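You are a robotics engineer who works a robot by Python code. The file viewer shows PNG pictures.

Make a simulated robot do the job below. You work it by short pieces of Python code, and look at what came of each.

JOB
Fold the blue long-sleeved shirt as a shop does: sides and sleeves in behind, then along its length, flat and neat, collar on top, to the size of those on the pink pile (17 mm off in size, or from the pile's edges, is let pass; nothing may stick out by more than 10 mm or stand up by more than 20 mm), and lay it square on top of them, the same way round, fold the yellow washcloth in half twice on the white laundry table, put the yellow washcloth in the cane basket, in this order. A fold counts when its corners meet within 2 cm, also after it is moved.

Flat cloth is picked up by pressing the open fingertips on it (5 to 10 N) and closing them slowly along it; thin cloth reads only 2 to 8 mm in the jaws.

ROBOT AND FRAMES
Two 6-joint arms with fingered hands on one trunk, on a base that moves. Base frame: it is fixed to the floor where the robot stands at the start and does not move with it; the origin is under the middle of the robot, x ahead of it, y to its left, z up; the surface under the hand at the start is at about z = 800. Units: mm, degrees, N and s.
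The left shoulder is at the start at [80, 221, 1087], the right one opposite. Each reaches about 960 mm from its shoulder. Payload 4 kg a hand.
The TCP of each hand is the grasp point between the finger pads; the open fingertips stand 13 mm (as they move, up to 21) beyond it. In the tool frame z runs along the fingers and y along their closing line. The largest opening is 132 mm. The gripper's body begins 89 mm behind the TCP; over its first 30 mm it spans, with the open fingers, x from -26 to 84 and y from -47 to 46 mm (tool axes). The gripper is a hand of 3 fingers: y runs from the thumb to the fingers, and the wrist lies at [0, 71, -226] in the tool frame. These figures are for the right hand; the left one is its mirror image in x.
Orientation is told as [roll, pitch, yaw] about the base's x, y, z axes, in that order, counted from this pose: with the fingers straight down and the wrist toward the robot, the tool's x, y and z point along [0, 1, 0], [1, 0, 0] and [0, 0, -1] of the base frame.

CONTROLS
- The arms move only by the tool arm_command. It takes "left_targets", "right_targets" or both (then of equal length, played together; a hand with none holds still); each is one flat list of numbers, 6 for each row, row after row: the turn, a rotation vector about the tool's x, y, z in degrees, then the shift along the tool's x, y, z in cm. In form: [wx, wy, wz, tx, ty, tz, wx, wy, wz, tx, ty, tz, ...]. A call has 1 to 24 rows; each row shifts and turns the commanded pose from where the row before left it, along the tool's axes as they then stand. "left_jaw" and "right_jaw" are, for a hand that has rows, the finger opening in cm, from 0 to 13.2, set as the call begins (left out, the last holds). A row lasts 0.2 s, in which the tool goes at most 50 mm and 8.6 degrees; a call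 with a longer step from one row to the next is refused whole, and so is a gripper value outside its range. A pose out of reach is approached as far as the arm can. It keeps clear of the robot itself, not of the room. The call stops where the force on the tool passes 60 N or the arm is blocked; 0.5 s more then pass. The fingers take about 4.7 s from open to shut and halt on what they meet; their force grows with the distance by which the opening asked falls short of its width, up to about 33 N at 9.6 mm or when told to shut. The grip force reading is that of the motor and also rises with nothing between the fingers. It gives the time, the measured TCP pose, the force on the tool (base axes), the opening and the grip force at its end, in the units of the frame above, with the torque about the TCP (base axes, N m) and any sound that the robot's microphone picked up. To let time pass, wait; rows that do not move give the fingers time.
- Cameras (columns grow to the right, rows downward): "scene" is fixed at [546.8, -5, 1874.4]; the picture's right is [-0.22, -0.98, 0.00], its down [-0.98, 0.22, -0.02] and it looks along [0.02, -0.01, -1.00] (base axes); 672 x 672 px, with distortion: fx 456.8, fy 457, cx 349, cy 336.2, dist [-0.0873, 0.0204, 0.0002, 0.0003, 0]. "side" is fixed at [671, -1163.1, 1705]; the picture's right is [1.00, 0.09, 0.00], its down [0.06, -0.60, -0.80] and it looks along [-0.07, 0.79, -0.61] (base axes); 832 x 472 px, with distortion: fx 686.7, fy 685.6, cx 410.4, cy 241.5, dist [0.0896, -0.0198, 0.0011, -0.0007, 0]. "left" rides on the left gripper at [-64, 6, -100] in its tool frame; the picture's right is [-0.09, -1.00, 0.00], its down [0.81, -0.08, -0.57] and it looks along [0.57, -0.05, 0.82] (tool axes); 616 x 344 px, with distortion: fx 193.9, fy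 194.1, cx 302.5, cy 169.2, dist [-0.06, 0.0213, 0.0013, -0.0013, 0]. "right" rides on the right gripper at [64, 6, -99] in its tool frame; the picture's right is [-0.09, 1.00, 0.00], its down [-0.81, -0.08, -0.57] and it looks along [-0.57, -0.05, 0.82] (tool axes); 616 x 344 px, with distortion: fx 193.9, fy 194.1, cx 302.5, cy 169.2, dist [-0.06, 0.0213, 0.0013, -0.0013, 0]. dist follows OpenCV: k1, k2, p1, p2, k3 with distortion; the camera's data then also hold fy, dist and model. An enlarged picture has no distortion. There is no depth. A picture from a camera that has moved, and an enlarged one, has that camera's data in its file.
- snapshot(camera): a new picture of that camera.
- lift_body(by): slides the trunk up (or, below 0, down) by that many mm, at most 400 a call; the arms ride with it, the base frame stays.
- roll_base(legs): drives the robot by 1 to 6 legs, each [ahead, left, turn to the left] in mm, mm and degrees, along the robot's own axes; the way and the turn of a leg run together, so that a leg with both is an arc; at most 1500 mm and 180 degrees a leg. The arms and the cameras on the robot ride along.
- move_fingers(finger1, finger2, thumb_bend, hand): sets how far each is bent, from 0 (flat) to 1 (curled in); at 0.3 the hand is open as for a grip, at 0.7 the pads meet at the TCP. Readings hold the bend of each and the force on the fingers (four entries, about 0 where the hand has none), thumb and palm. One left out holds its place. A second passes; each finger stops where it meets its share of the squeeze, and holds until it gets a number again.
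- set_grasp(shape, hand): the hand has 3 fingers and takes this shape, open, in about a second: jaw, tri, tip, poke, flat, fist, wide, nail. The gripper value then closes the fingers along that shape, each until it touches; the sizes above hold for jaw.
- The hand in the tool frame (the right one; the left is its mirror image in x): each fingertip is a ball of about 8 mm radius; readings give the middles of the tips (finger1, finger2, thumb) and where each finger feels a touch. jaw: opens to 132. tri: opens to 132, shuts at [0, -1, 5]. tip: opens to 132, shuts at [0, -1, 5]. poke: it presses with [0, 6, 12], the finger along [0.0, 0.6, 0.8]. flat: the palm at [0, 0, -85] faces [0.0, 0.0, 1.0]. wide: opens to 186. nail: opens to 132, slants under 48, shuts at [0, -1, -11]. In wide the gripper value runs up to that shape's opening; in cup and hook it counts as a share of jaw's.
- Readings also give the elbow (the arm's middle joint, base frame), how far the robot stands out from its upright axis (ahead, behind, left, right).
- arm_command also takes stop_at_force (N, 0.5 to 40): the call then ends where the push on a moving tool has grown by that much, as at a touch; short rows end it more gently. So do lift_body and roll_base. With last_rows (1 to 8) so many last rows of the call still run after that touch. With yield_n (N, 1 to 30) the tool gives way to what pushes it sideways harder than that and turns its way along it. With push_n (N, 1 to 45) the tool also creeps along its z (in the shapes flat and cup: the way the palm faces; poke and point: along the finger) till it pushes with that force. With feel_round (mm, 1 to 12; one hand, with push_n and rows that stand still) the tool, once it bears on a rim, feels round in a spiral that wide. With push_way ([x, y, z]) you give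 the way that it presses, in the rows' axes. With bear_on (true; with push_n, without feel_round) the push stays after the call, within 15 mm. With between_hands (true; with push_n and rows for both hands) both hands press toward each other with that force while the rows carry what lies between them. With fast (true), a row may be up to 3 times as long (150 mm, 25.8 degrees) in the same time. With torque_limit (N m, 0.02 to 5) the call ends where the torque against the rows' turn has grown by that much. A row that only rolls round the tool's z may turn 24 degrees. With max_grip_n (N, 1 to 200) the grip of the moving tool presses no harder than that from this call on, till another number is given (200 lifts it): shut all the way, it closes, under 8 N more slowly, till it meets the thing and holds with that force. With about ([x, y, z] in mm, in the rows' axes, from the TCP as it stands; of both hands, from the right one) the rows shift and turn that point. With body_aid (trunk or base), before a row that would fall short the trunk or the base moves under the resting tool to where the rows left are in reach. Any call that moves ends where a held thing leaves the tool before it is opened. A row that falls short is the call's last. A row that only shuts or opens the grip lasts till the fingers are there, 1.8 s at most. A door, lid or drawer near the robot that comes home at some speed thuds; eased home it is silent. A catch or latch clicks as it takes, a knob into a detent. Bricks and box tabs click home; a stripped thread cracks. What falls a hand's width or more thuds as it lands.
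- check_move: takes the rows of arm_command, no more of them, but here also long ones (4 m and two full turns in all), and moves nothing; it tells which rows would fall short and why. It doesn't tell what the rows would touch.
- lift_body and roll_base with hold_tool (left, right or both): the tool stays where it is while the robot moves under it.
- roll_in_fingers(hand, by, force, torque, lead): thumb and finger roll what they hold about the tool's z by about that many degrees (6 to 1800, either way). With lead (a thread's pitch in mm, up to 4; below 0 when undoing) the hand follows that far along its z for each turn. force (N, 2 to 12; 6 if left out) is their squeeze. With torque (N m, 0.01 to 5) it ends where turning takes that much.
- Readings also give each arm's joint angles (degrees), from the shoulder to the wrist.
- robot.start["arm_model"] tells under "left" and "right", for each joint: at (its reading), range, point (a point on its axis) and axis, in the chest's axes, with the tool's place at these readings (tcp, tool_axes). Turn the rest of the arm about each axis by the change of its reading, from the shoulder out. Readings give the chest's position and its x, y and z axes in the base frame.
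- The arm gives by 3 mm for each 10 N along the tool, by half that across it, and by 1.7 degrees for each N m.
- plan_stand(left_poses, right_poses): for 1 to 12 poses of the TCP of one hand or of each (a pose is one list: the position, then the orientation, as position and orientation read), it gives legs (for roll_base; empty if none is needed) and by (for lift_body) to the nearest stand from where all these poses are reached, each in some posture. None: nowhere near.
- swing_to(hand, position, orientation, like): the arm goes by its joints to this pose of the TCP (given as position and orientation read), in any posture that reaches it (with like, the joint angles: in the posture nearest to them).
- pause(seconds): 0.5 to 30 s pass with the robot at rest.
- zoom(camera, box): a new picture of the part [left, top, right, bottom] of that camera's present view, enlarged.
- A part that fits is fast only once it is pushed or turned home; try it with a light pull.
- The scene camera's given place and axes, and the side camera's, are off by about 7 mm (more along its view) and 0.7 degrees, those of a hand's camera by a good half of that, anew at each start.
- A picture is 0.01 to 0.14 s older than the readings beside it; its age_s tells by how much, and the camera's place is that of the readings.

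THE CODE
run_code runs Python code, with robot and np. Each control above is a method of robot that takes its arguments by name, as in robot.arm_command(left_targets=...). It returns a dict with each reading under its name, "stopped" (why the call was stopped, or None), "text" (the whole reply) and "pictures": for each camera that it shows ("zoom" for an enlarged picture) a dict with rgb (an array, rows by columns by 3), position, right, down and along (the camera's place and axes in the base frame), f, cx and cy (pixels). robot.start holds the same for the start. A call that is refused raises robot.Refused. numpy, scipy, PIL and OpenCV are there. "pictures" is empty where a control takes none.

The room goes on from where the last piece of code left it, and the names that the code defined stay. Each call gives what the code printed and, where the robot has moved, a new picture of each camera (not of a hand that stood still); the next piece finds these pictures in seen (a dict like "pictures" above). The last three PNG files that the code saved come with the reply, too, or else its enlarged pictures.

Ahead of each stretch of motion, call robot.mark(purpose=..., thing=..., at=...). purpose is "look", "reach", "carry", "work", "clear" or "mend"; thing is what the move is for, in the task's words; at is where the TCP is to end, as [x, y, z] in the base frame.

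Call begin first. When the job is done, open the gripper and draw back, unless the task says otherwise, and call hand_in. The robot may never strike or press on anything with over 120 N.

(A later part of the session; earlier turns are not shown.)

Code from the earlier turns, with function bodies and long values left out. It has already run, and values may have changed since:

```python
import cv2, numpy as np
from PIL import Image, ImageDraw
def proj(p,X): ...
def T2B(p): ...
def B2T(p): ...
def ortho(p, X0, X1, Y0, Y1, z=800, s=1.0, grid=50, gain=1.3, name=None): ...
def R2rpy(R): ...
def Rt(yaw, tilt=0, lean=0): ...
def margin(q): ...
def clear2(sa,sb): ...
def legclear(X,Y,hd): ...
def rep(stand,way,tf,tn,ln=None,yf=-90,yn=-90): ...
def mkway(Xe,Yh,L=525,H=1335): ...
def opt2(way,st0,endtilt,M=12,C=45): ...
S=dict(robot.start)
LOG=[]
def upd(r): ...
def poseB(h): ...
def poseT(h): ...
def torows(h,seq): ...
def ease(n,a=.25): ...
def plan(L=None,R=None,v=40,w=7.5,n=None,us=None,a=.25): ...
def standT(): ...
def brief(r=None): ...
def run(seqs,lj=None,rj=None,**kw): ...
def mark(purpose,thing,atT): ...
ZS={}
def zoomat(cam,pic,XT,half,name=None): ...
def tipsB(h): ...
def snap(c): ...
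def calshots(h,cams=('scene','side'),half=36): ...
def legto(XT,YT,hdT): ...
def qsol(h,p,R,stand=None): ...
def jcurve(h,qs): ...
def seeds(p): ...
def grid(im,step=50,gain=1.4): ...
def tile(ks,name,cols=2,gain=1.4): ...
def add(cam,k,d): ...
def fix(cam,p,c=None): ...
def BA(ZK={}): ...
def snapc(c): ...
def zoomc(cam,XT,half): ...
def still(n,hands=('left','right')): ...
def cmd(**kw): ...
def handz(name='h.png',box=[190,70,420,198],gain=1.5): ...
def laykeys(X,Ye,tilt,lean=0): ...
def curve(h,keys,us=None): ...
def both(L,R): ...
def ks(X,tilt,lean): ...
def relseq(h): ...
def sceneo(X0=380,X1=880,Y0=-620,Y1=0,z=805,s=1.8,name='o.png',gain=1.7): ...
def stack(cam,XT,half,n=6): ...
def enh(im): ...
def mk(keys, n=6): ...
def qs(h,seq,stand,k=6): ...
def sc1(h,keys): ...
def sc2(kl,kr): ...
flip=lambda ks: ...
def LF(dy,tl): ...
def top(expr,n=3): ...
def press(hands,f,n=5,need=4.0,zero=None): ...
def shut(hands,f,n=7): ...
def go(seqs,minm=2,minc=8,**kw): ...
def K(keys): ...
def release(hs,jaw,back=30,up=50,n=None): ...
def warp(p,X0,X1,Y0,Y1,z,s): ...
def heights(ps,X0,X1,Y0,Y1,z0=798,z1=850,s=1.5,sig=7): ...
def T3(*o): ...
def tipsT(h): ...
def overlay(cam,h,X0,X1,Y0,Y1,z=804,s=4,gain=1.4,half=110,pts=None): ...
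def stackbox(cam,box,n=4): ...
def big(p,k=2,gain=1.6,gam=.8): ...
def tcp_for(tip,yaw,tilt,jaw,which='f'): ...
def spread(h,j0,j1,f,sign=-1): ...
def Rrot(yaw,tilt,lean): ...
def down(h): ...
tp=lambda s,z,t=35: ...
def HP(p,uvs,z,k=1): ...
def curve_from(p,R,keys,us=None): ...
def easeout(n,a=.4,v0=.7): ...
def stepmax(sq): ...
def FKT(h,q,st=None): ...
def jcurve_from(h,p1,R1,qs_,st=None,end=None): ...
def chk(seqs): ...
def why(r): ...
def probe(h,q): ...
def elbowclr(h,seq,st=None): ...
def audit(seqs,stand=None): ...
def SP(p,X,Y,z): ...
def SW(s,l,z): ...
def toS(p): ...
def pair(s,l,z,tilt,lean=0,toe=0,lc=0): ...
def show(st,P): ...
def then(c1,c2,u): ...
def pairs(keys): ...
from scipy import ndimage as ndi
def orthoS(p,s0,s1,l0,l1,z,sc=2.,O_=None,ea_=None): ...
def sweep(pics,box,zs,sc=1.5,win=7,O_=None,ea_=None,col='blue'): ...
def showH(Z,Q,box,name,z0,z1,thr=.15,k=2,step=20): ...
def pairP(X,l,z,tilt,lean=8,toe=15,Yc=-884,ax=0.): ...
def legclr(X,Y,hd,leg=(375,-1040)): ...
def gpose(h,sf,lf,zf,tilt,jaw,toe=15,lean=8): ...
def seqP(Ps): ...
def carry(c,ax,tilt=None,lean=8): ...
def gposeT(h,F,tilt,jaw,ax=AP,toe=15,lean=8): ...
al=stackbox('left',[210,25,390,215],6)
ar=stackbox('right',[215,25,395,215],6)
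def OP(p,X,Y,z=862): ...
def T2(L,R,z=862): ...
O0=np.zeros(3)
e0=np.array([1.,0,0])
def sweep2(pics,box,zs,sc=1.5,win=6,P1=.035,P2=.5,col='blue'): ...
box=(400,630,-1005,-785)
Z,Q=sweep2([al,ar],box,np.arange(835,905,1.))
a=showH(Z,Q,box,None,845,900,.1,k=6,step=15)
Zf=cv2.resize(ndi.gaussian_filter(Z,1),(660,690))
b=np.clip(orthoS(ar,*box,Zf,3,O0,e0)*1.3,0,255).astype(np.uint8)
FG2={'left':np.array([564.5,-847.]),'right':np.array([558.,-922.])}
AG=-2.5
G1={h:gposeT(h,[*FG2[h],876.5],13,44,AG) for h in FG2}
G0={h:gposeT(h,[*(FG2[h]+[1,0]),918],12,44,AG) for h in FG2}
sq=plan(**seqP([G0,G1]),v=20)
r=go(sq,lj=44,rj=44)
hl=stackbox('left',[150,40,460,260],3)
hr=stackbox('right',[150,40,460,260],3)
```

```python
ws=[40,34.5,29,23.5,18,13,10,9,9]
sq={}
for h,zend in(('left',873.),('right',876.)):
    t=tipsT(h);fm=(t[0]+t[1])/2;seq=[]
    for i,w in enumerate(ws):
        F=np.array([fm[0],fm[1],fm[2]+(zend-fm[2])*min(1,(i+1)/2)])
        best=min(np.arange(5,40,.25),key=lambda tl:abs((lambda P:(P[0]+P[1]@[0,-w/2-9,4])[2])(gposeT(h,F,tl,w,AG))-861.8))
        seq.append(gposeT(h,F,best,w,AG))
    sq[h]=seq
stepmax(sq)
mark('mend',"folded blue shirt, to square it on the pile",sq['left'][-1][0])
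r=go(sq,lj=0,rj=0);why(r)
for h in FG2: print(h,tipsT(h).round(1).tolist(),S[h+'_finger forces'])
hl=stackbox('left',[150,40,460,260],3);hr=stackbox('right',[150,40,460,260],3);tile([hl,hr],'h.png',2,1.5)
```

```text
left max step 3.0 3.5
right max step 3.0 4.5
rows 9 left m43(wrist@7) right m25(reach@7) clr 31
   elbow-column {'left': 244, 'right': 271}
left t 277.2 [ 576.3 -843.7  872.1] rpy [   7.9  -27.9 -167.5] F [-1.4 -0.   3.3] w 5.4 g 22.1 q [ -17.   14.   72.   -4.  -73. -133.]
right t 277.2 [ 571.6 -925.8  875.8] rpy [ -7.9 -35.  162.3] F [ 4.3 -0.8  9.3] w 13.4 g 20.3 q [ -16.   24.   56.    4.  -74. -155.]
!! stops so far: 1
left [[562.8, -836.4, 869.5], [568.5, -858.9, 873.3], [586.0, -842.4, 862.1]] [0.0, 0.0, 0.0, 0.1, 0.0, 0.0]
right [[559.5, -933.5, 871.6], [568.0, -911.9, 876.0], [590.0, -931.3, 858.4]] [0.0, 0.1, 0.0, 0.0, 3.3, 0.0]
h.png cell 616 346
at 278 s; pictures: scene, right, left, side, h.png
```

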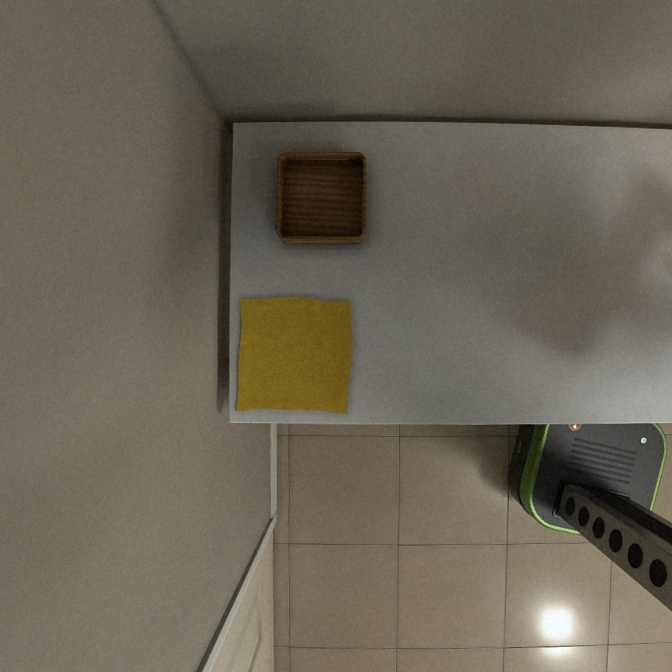

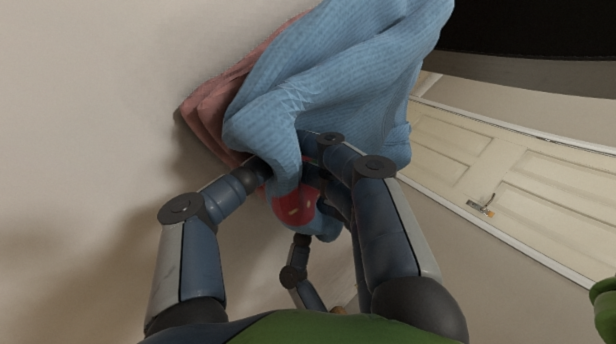

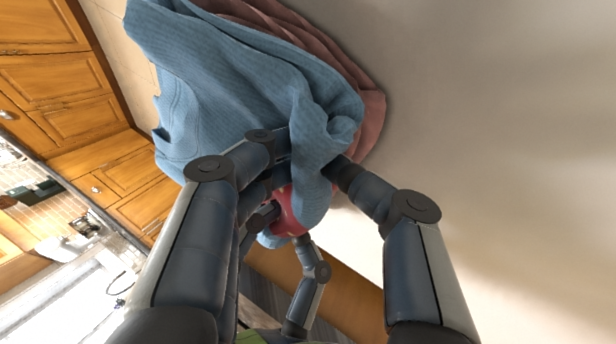

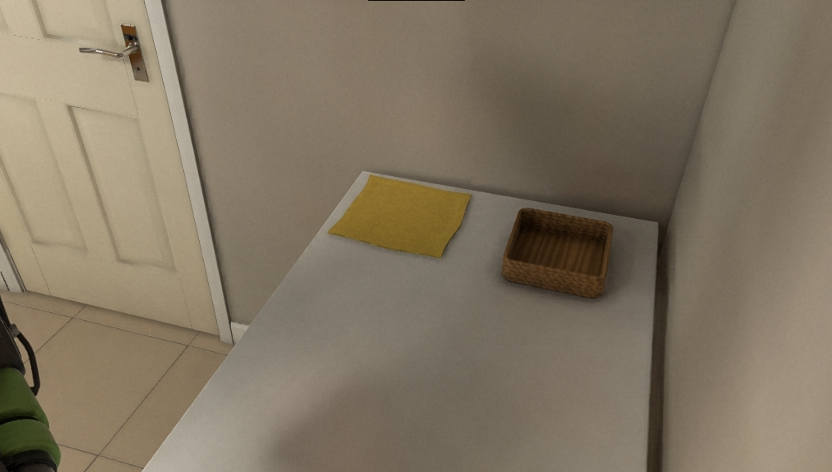

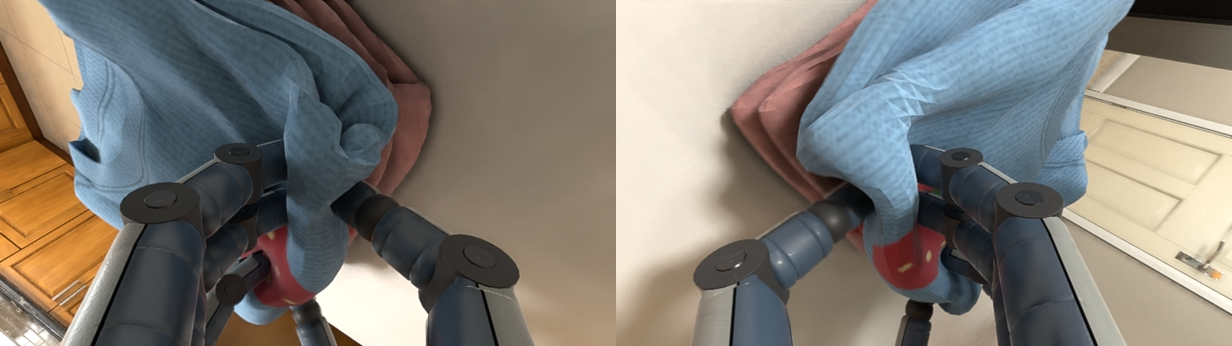

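```python
print(S['right_touch'],S['right_fingertips'],S['left_touch'])
bl=stackbox('left',[290,0,420,210],6);br=stackbox('right',[150,0,340,200],6)
print(B2T(bl['position']).round(),B2T(br['position']).round())
ims=[ortho(bl,480,640,-900,-760,z=840,s=4,grid=20,gain=1.7),ortho(br,480,640,-1020,-880,z=840,s=4,grid=20,gain=1.4)]
Image.fromarray(np.hstack(ims)).save('o.png')
br2=stackbox('right',[165,80,285,190],6);Image.fromarray(big(br2,2,1.5)).save('h.png')
```

```text
[None, None, [4.9, -27.7, 14.5]] [[12.1, 5.1, 7.1], [-11.5, 6.4, 5.9], [0.1, -25.7, 3.3]] [None, None, [-4.8, -33.6, 14.0]]
[ 596. -760.  955.] [  591. -1017.   958.]
at 278 s; pictures: o.png, h.png
```

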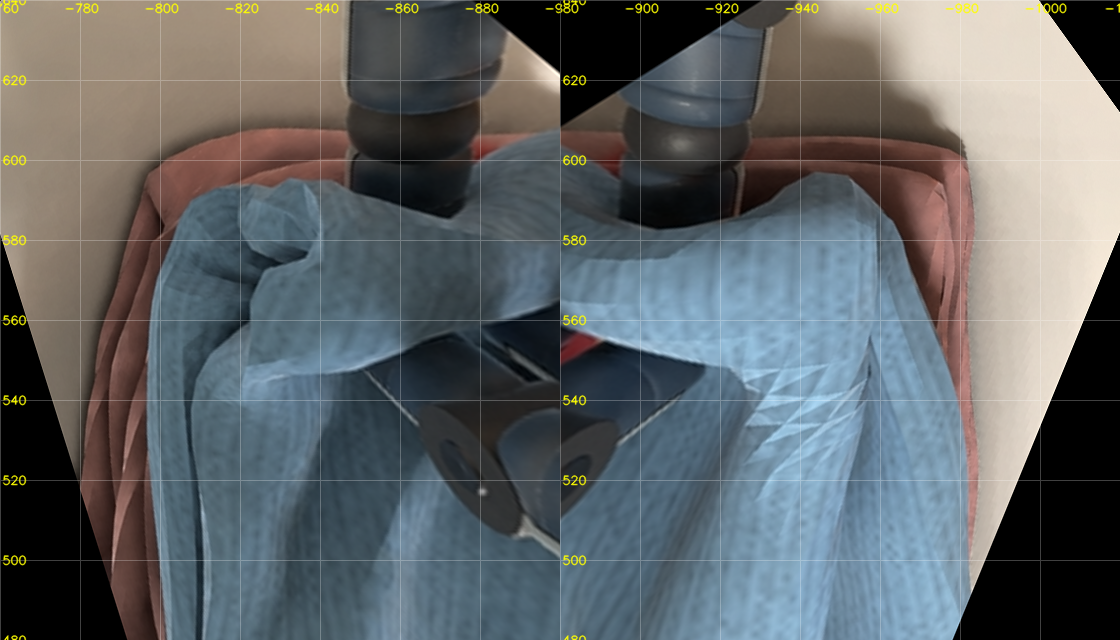

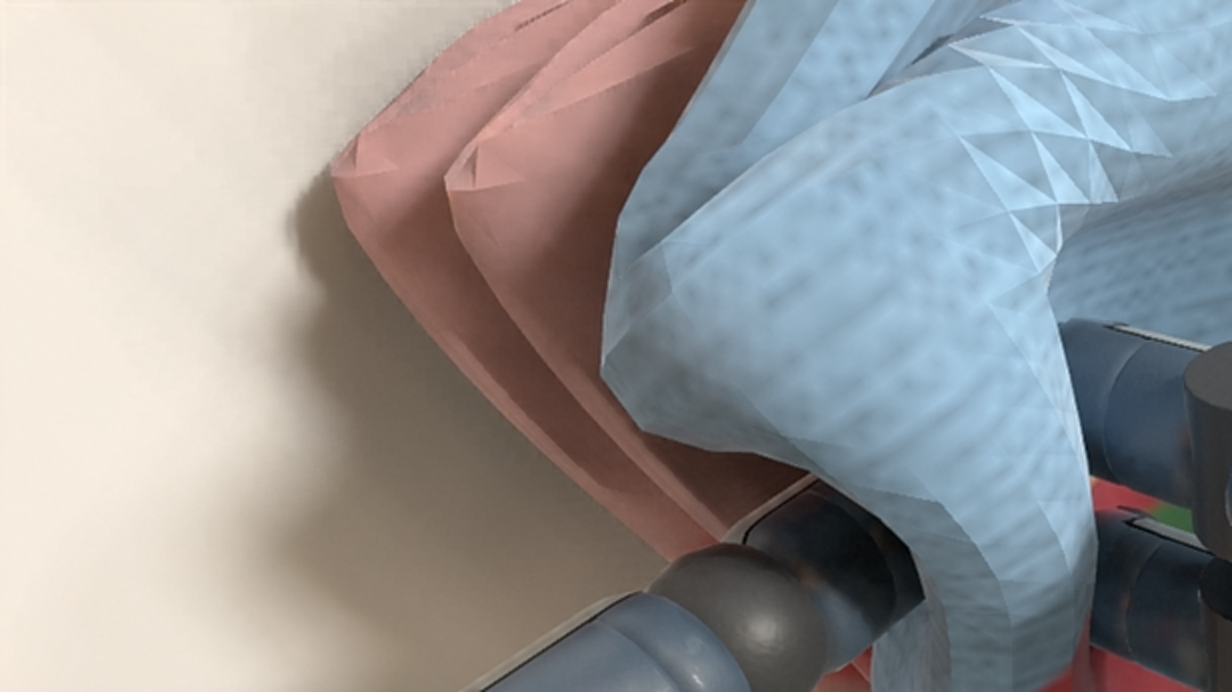

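```python
GP2={h:poseT(h) for h in('left','right')};TL2={'left':27.9,'right':35.}
def carry2(dx,dy,dz,tl=None,dax=0.,lean=8,dxr=0):
    out={}
    for h,sg in(('left',1),('right',-1)):
        t=TL2[h] if tl is None else (tl[h] if isinstance(tl,dict) else tl)
        out[h]=(GP2[h][0]+[dx+(dxr if h=='right' else 0),dy,dz],Rt(AG+dax+180+sg*15,t,sg*lean))
    return out
Ps=[carry2(-4,0,22,{'left':27,'right':31}),carry2(-36,4,66,24,1,8.5),carry2(-72,12,104,19,2,9,1.5),carry2(-76,18,106,19,2,9,2)]
sq=plan(**seqP(Ps),v=13,w=4);audit(sq)
mark('mend',"folded blue shirt, to square it on the pile",Ps[-1]['left'][0])
r=go(sq);why(r);print(S['left_fingertips'],S['right_fingertips'])
hl=stackbox('left',[200,0,460,170],4);hr=stackbox('right',[130,0,390,170],4)
print(B2T(hl['position']).round(),B2T(hr['position']).round())
ims=[ortho(p,340,640,-1020,-740,z=842,s=2.2,grid=20,gain=1.3) for p in(hl,hr)]
Image.fromarray(np.hstack(ims)).save('o.png');tile([hl,hr],'h.png',2,1.4)
```

```text
rows 16 left m26(wrist@15) right m27(reach@0) clr 30
   elbow-column {'left': 196, 'right': 214}
rows 16 left m26(wrist@15) right m27(reach@0) clr 30
   elbow-column {'left': 196, 'right': 214}
left t 281.6 [ 500.3 -826.4  977.1] rpy [   9.   -18.9 -165.4] F [-0.7 -0.7  0.3] w 5.8 g 21.5 q [ -24.   -2.  110.  -12.  -89. -126.]
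right t 281.6 [ 496.1 -908.3  979. ] rpy [ -9.3 -19.6 164.9] F [ 1.5 -0.9  0.8] w 10.9 g 9.8 q [ -21.    2.  106.   -2.  -86. -152.]
!! stops so far: 1
[[-11.2, 8.8, 6.0], [12.5, 10.2, 5.8], [0.2, -13.3, 4.3]] [[11.7, 1.9, 4.4], [-12.4, 2.3, 5.7], [0.5, -22.4, 3.2]]
[ 503. -744. 1062.] [ 497. -996. 1070.]
h.png cell 616 346
at 282 s; pictures: scene, right, left, side, o.png, h.png
```

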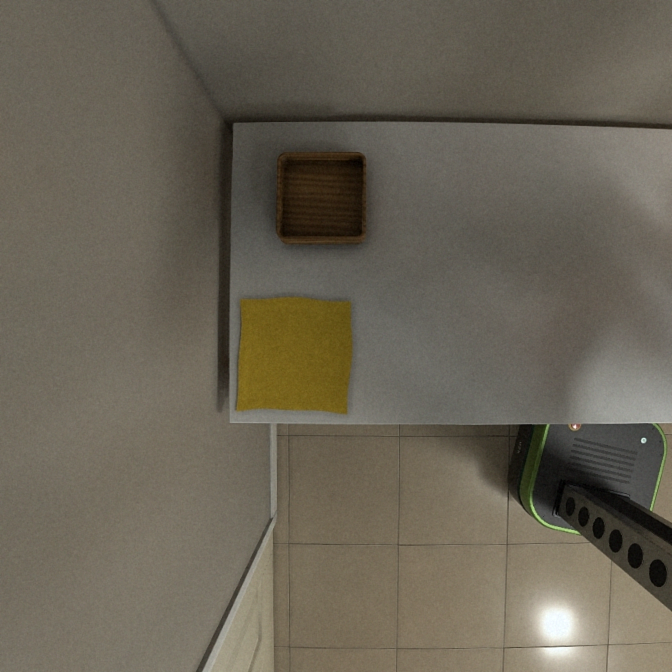

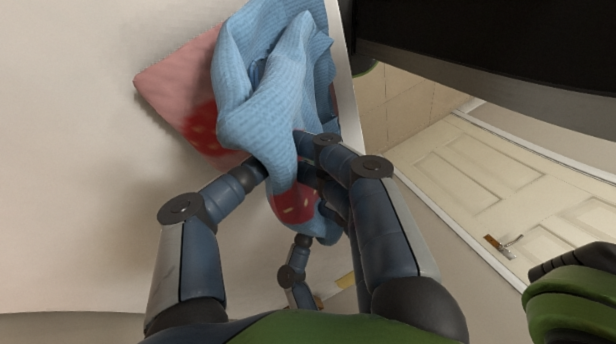

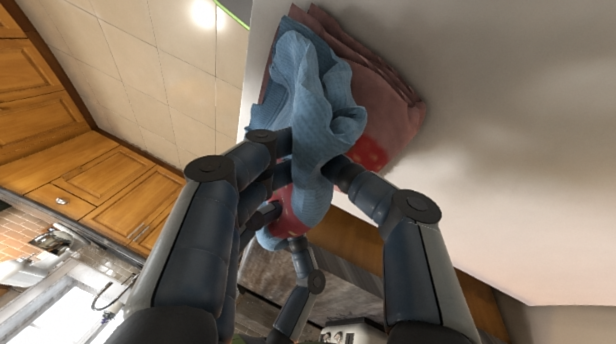

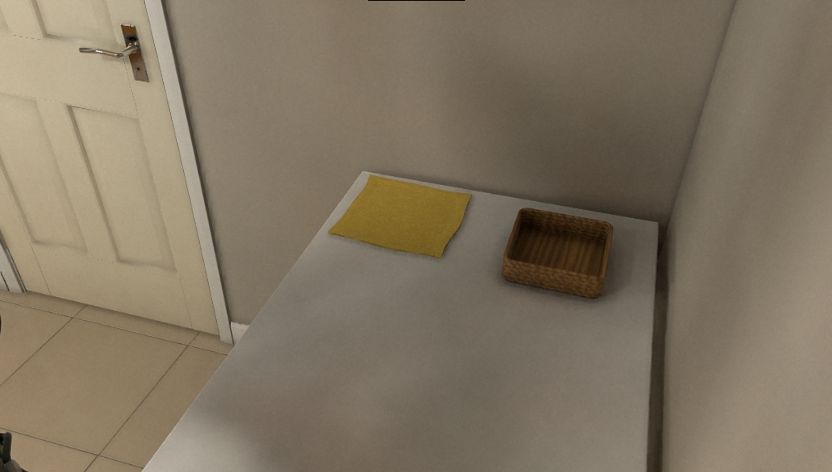

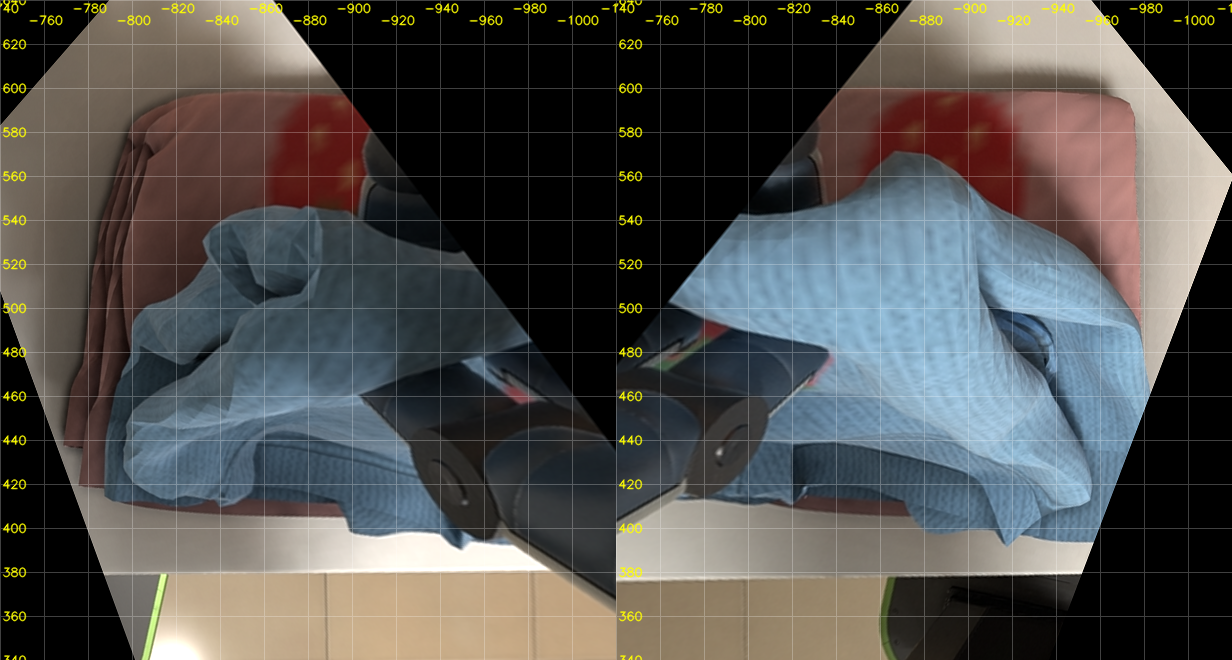

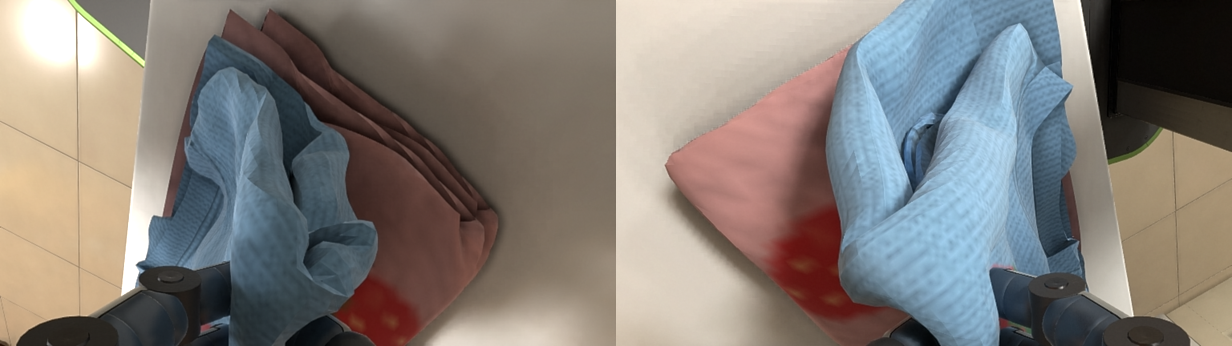

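```python
Ps=[carry2(-76,26,113,19,2,9,3),carry2(-62,28,96,21,2,9,2),carry2(-38,23,66,24,2,8.5,2),carry2(-16,20,32,26,1.5,8,1.5),carry2(-7,19,9,{'left':25,'right':28},1.5,8,1)]
sq=plan(**seqP(Ps),v=12,w=4);audit(sq)
mark('mend',"folded blue shirt, to square it on the pile",Ps[-1]['left'][0])
r=go(sq);why(r);print(S['left_fingertips'],S['right_fingertips'])
for h in FG2: print(h,tipsT(h).round(1).tolist(),S[h+'_finger forces'])
hl=stackbox('left',[0,0,440,260],4);hr=stackbox('right',[170,0,610,260],4);tile([hl,hr],'h.png',2,1.4)
print(B2T(hl['position']).round(),B2T(hr['position']).round())
ims=[ortho(p,360,660,-1020,-740,z=850,s=2.2,grid=20,gain=1.3) for p in(hl,hr)]
Image.fromarray(np.hstack(ims)).save('o.png')
```

```text
rows 19 left m25(wrist@3) right m28(wrist@3) clr 30
   elbow-column {'left': 194, 'right': 214}
rows 19 left m25(wrist@3) right m28(wrist@3) clr 30
   elbow-column {'left': 194, 'right': 214}
left t 286.6 [ 569.1 -824.1  881.5] rpy [   8.   -25.1 -166. ] F [-0.6 -0.5  2. ] w 5.8 g 22.0 q [ -16.    9.   80.   -6.  -74. -132.]
right t 286.6 [ 566.1 -907.   885.8] rpy [ -8.  -27.4 163.9] F [2.  0.5 3. ] w 9.9 g 18.5 q [ -19.   18.   70.    1.  -73. -153.]
!! stops so far: 1
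[[-11.2, 8.8, 6.0], [12.5, 10.2, 5.8], [-0.2, -13.7, 2.0]] [[11.7, 1.9, 4.4], [-12.4, 2.3, 5.7], [0.5, -22.4, 3.2]]
left [[555.8, -816.9, 878.4], [561.7, -839.6, 882.2], [580.4, -821.4, 873.9]] [0.0, 0.0, 0.0, 0.0, 0.0, 0.0]
right [[558.8, -916.3, 881.4], [566.0, -893.4, 883.4], [583.7, -912.2, 872.6]] [0.1, 0.0, 0.0, 0.1, 0.0, 0.0]
h.png cell 616 346
[ 583. -741.  965.] [ 579. -995.  975.]
at 287 s; pictures: scene, right, left, side, h.png, o.png
```

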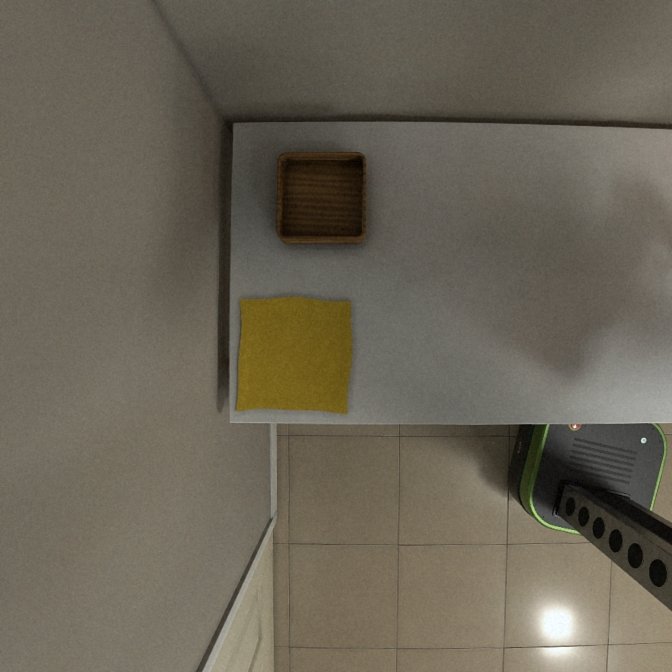

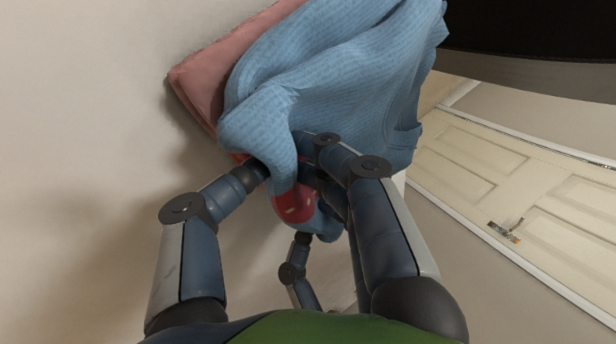

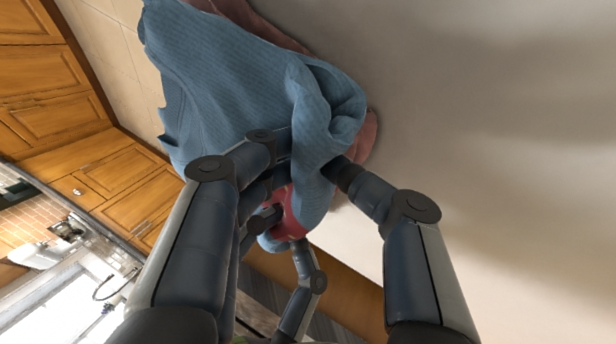

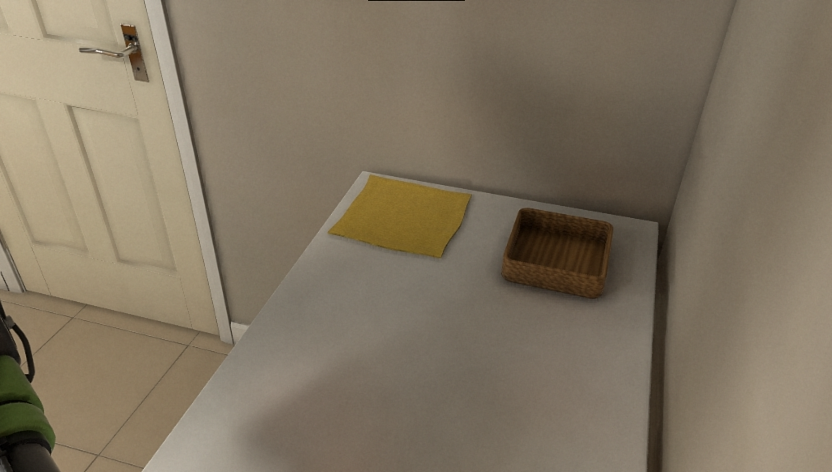

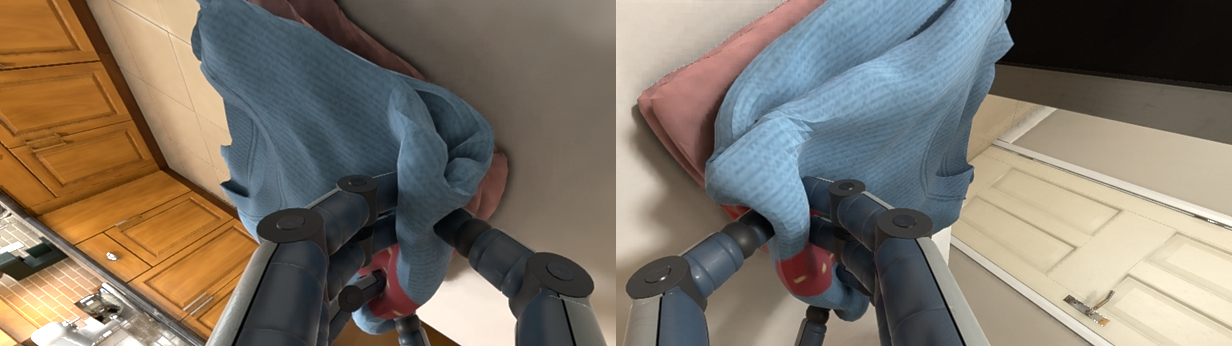

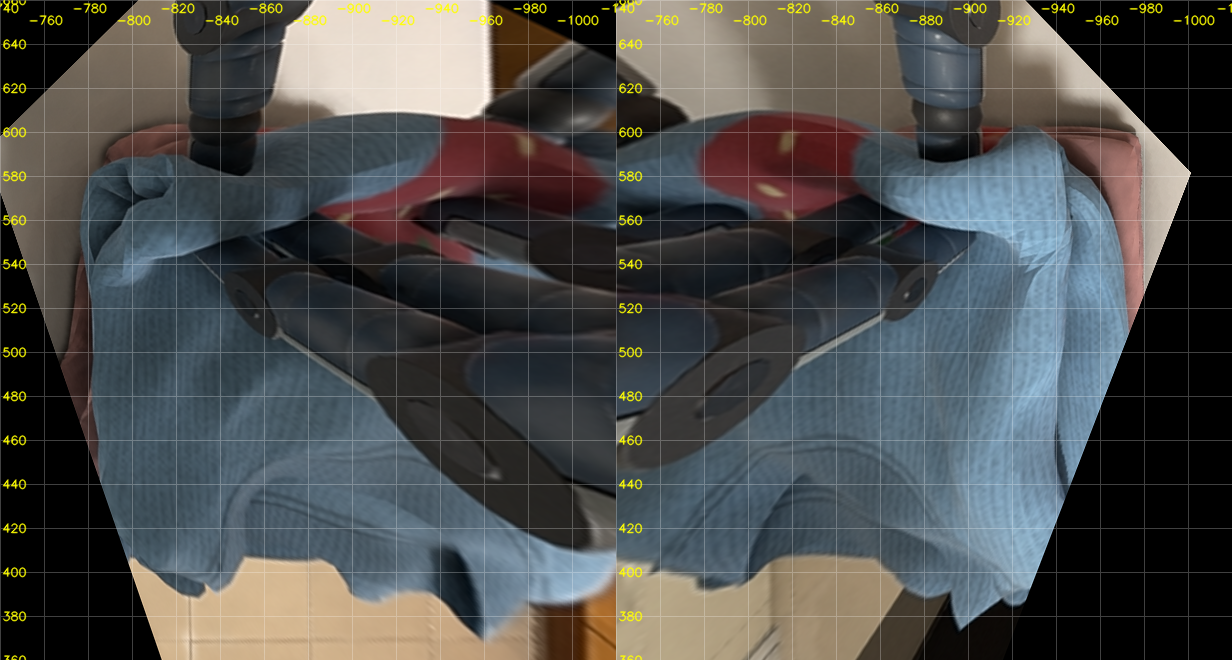

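```python
a=stackbox('left',[120,0,300,190],5);b=stackbox('right',[320,0,490,190],5)
Image.fromarray(np.vstack([big(a,2,1.8),big(b,2,1.4)])).save('h.png')
print('R tip',T3((hl,(221,186)),(hr,(1012-616,42))))
print('L tip',T3((hl,(203,70)),(hr,(973-616,168))))
```

```text
R tip (array([ 413.4, -916.3,  873. ]), np.float64(0.1))
L tip (array([ 421. , -824.6,  867.1]), np.float64(0.5))
at 290 s; pictures: h.png
```

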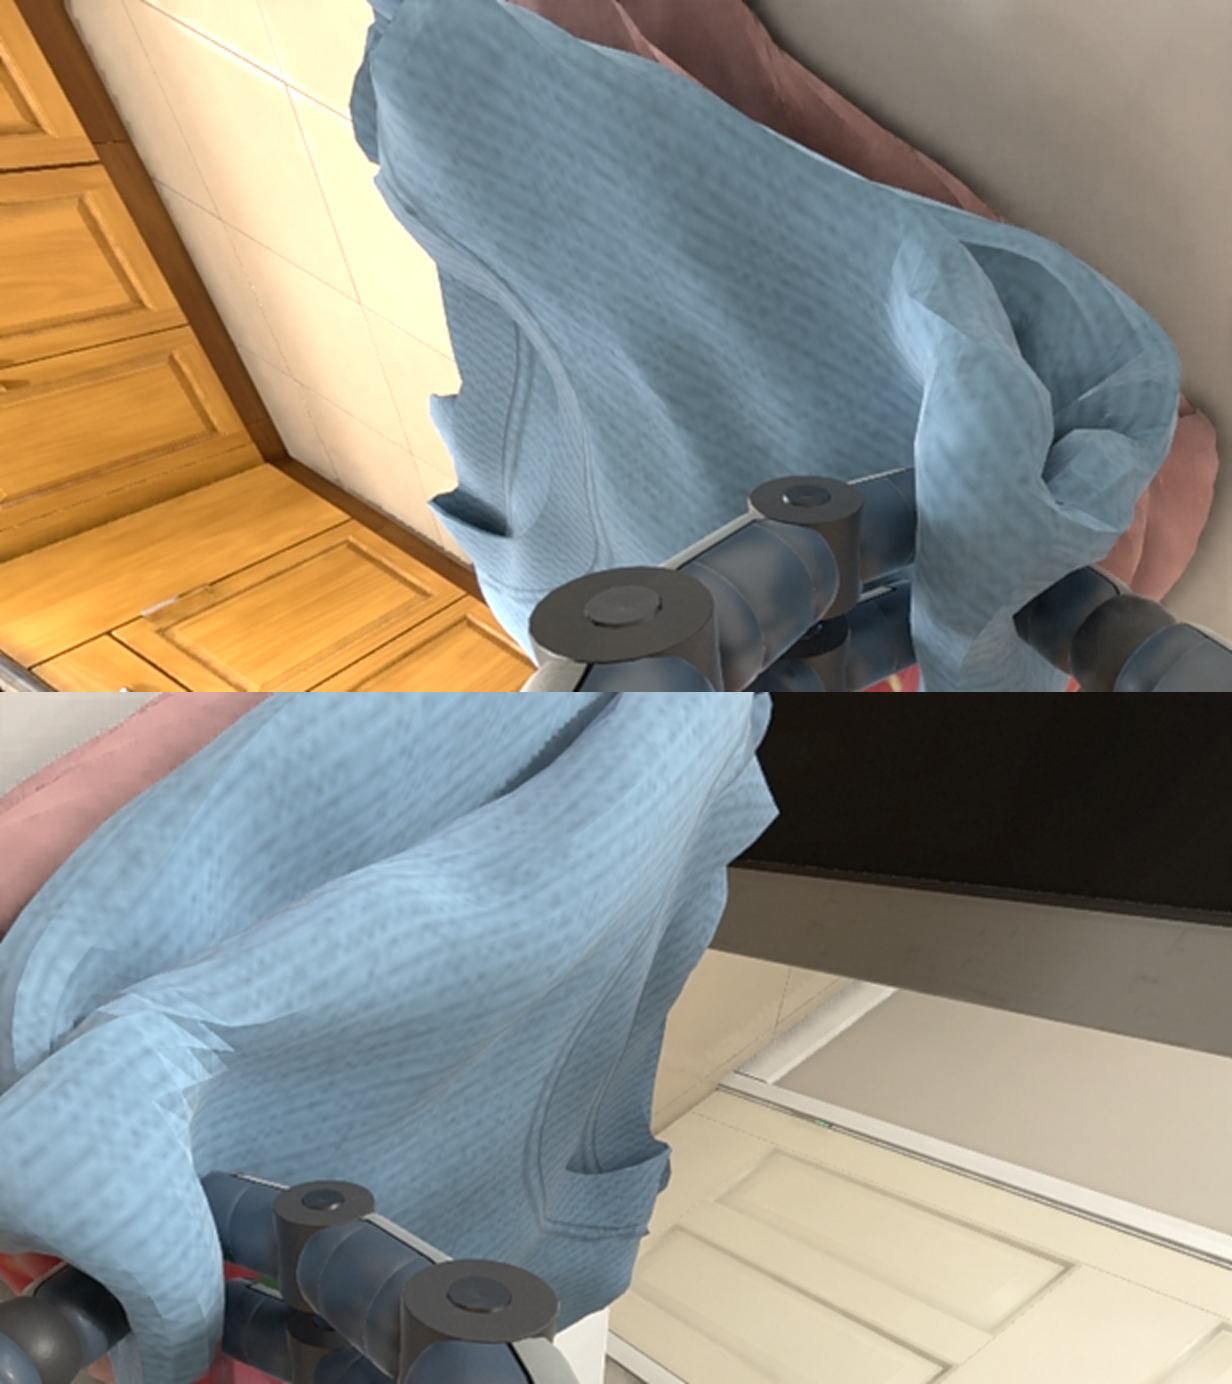

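```python
Pf=carry2(-8,11,3.5,{'left':25,'right':27},-0.5,8,0)
mark('mend',"folded blue shirt, to square it on the pile",Pf['left'][0])
r=go(plan(**seqP([Pf]),n=4));why(r)
sq={}
for h,sg in(('left',1),('right',-1)):
    ft=np.array(S[h+'_fingertips']);yf0=ft[:2,1].mean();yt0=-ft[2,1];t=tipsT(h);F=(t[0]+t[1])/2;zt=max(t[2][2],865.5);print(h,t.round(1).tolist());seq=[]
    w0=2*(yf0-8)
    for i in range(12):
        w=min(48,w0+5.4*(i+.6));yf=max(yf0,w/2+8);yt=max(yt0,w/2+9);Fi=F+[0,0,min(i,5)*.5]
        def P_(tl):
            R_=Rt(AG-.5+180+sg*15,tl,sg*8);return (Fi-R_@np.array([0,yf,5.]),R_)
        best=min(np.arange(3,36,.25),key=lambda tl:abs((lambda P:(P[0]+P[1]@[0,-yt,3.5])[2])(P_(tl))-zt))
        seq.append(P_(best))
    sq[h]=seq;print([int(-R2rpy(b)[1]) for a,b in seq])
stepmax(sq)
mark('clear',"folded blue shirt",sq['left'][-1][0])
r=go(sq,lj=48,rj=48);why(r)
for h in FG2: print(h,tipsT(h).round(1).tolist(),S[h+'_finger forces'])
hl=stackbox('left',[0,0,440,260],3);hr=stackbox('right',[170,0,610,260],3);tile([hl,hr],'h.png',2,1.4)
ims=[ortho(p,360,660,-1020,-740,z=855,s=2.2,grid=20,gain=1.3) for p in(hl,hr)]
Image.fromarray(np.hstack(ims)).save('o.png')
```

```text
rows 4 left m41(wrist@0) right m43(wrist@0) clr 31
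   elbow-column {'left': 254, 'right': 289}
left t 291.1 [ 569.  -831.9  876.6] rpy [   8.2  -24.9 -167.7] F [0.4 1.3 4.4] w 5.8 g 21.8 q [ -17.   10.   78.   -6.  -73. -133.]
right t 291.1 [ 565.  -913.8  881.1] rpy [ -8. -27. 162.] F [3.1 2.9 7.7] w 9.3 g 22.6 q [ -18.   17.   70.    0.  -72. -152.]
!! stops so far: 1
left [[555.9, -824.3, 873.5], [561.2, -847.2, 877.3], [580.3, -829.6, 869.0]]
[18, 16, 14, 13, 12, 11, 10, 9, 9, 9, 9, 9]
right [[557.6, -923.1, 875.0], [565.4, -900.2, 878.7], [582.5, -918.8, 867.8]]
[24, 22, 21, 20, 19, 19, 18, 16, 14, 13, 12, 11]
left max step 2.7 6.7
right max step 2.7 2.7
rows 12 left m46(wrist@0) right m45(wrist@0) clr 28
   elbow-column {'left': 229, 'right': 261}
left t 294.1 [ 589.1 -829.6  876.6] rpy [   7.7   -9.2 -168.2] F [-1.8 -0.5  2.6] w 26.6 g 1.2 q [ -21.    6.   84.  -19.  -64. -126.]
right t 294.1 [ 590.5 -923.7  875.7] rpy [ -7.9 -12.  162. ] F [-0.1  0.6  3. ] w 31.7 g 1.1 q [ -20.   12.   76.   -7.  -60. -149.]
!! stops so far: 1
left [[566.4, -823.0, 872.8], [569.5, -846.8, 877.0], [610.7, -826.2, 869.4]] [0.0, 0.1, 0.0, 0.0, 0.0, 0.1]
right [[559.8, -925.2, 875.2], [567.5, -902.6, 877.9], [609.7, -929.4, 867.3]] [0.0, 0.0, 0.0, 0.0, 0.0, 0.0]
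h.png cell 616 346
at 294 s; pictures: scene, right, left, side, h.png, o.png
```

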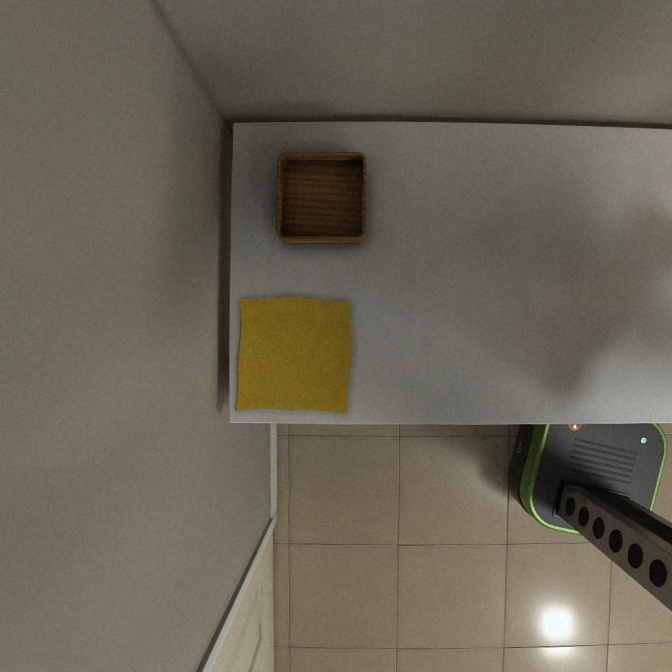

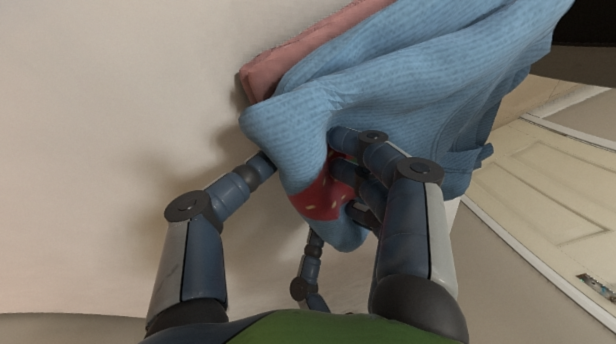

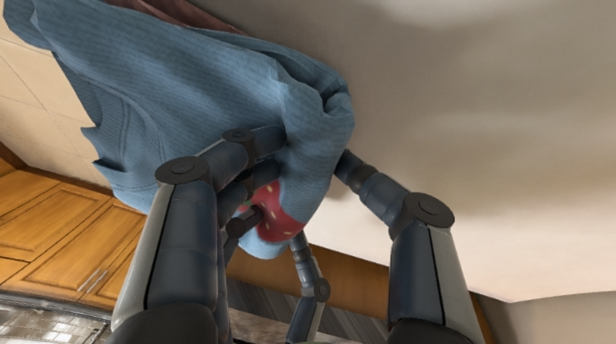

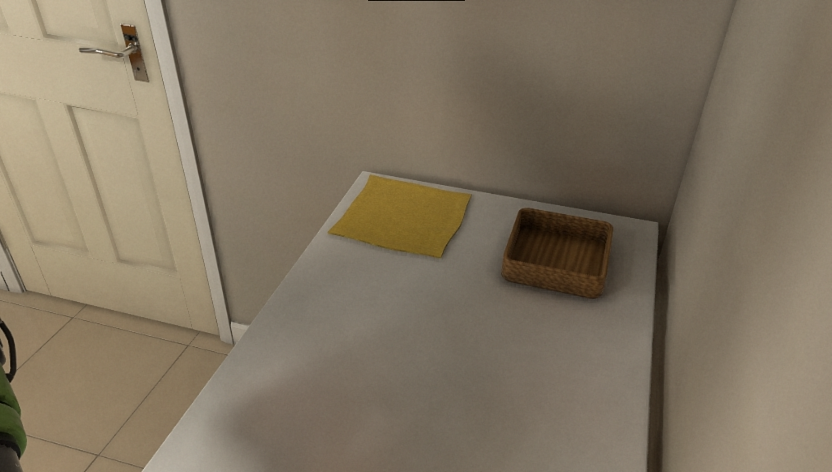

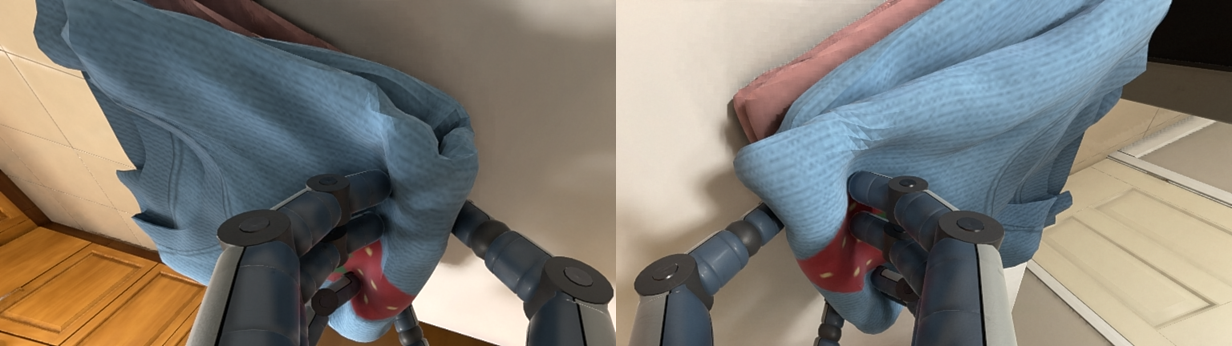

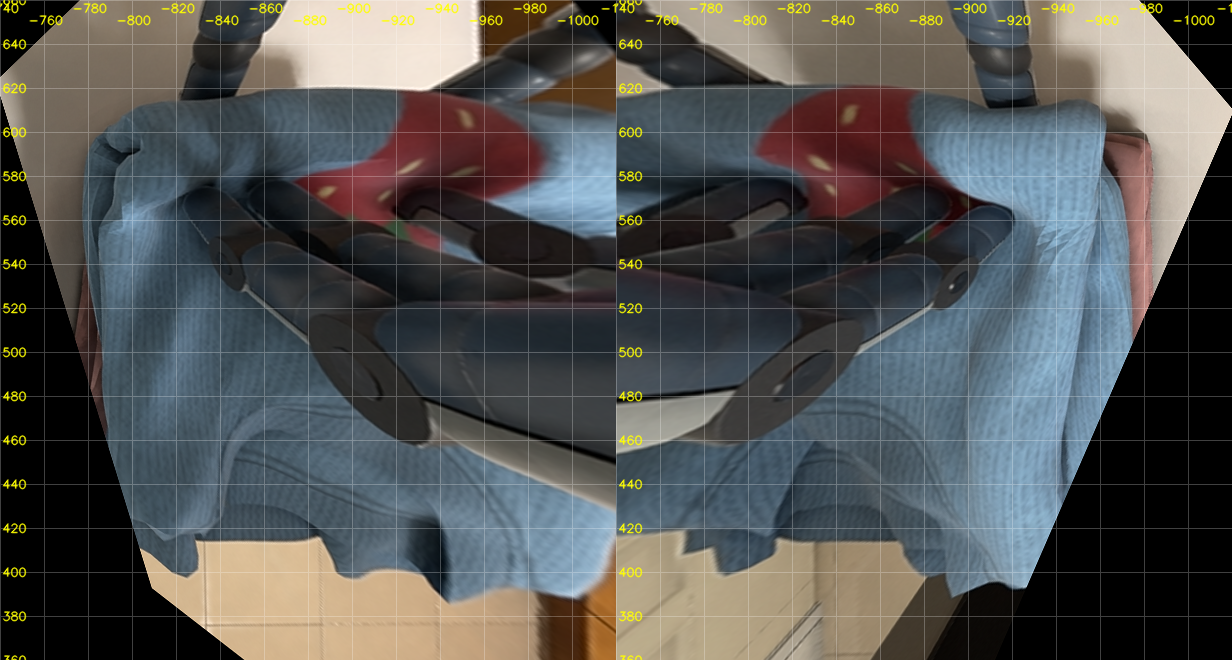

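```python
r0=robot.snapshot(camera='left');print([l for l in r0['text'].split('\n') if 'width' in l or 'fingertips' in l or 'time' in l or 'grip_force' in l])
print([l for l in LOG[-1]['text'].split('\n') if not l.split(':')[0].replace(' ','_').isidentifier() or 'bend' in l])
```

```text
[]
['left_bend: [0.63, 0.61, 0.62]', 'right_bend: [0.58, 0.58, 0.63]', "left joints allow a turn about the tool's z of: [30.0, -100.0]", "right joints allow a turn about the tool's z of: [130.0, -10.0]", 'trunk travel left (down, up): [-771.0, 69.0]', 'robot x, y, heading: [-99.2, -765.7, -25.8]']
at 297 s; pictures: none, as the robot has not moved
```

```python
cur={h:poseT(h) for h in('left','right')}
sq={}
for h,sg in(('left',1),('right',-1)):
    t=tipsT(h);T_=t[2];yt=-S[h+'_fingertips'][2][1];tl0=-R2rpy(cur[h][1])[1];seq=[]
    for dx,dz,dt in[(1,0,4),(3,0,9),(6,1,13),(10,3,15),(13,8,15),(15,18,13),(14,33,10)]:
        R_=Rt(AG-.5+180+sg*15,tl0+dt,sg*8);seq.append((T_+[dx,0,dz]-R_@np.array([0,-yt,3.5]),R_))
    sq[h]=seq
Pb={'left':(np.array([585,-818,965.]),Rt(192,12,5)),'right':(np.array([585,-938,965.]),Rt(164,12,-5))}
Pc={'left':(np.array([525,-803,1015.]),Rt(192,4,1)),'right':(np.array([525,-952,1015.]),Rt(166,4,-1))}
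for h in sq: sq[h]+=curve_from(*sq[h][-1],[Pb[h],Pc[h]])(easeout(9,.4,.9))
audit(sq);stepmax(sq)
mark('clear',"folded blue shirt",Pc['left'][0])
r=go(sq,lj=52,rj=52);why(r)
al=stackbox('left',[200,15,400,215],6);ar=stackbox('right',[205,15,405,215],6)
print(B2T(al['position']).round(),B2T(ar['position']).round())
ims=[ortho(p,370,650,-1015,-745,z=855,s=2.3,grid=20,gain=1.3) for p in(al,ar)]
Image.fromarray(np.hstack(ims)).save('o.png')
Image.fromarray(np.vstack([big(al,2,1.6),big(ar,2,1.4)])).save('h.png')
```

```text
rows 16 left m25(wrist@15) right m30(reach@3) clr 28
   elbow-column {'left': 194, 'right': 204}
left max step 19.6 5.0
right max step 19.9 5.0
rows 16 left m25(wrist@15) right m30(reach@3) clr 28
   elbow-column {'left': 194, 'right': 204}
left t 300.3 [ 525.5 -802.7 1015. ] rpy [   1.2   -4.  -168.2] F [ 0.1 -0.4  1.2] w 51.5 g 0.0 q [ -29.   -2.  116.  -28.  -90. -132.]
right t 300.3 [ 524.8 -951.6 1014. ] rpy [ -1.   -3.7 165.7] F [ 1.  -1.2  0.5] w 51.5 g 0.0 q [ -23.    0.  114.  -14.  -80. -157.]
!! stops so far: 1
[ 513. -737. 1113.] [  507. -1018.  1120.]
at 300 s; pictures: scene, right, left, side, o.png, h.png
```

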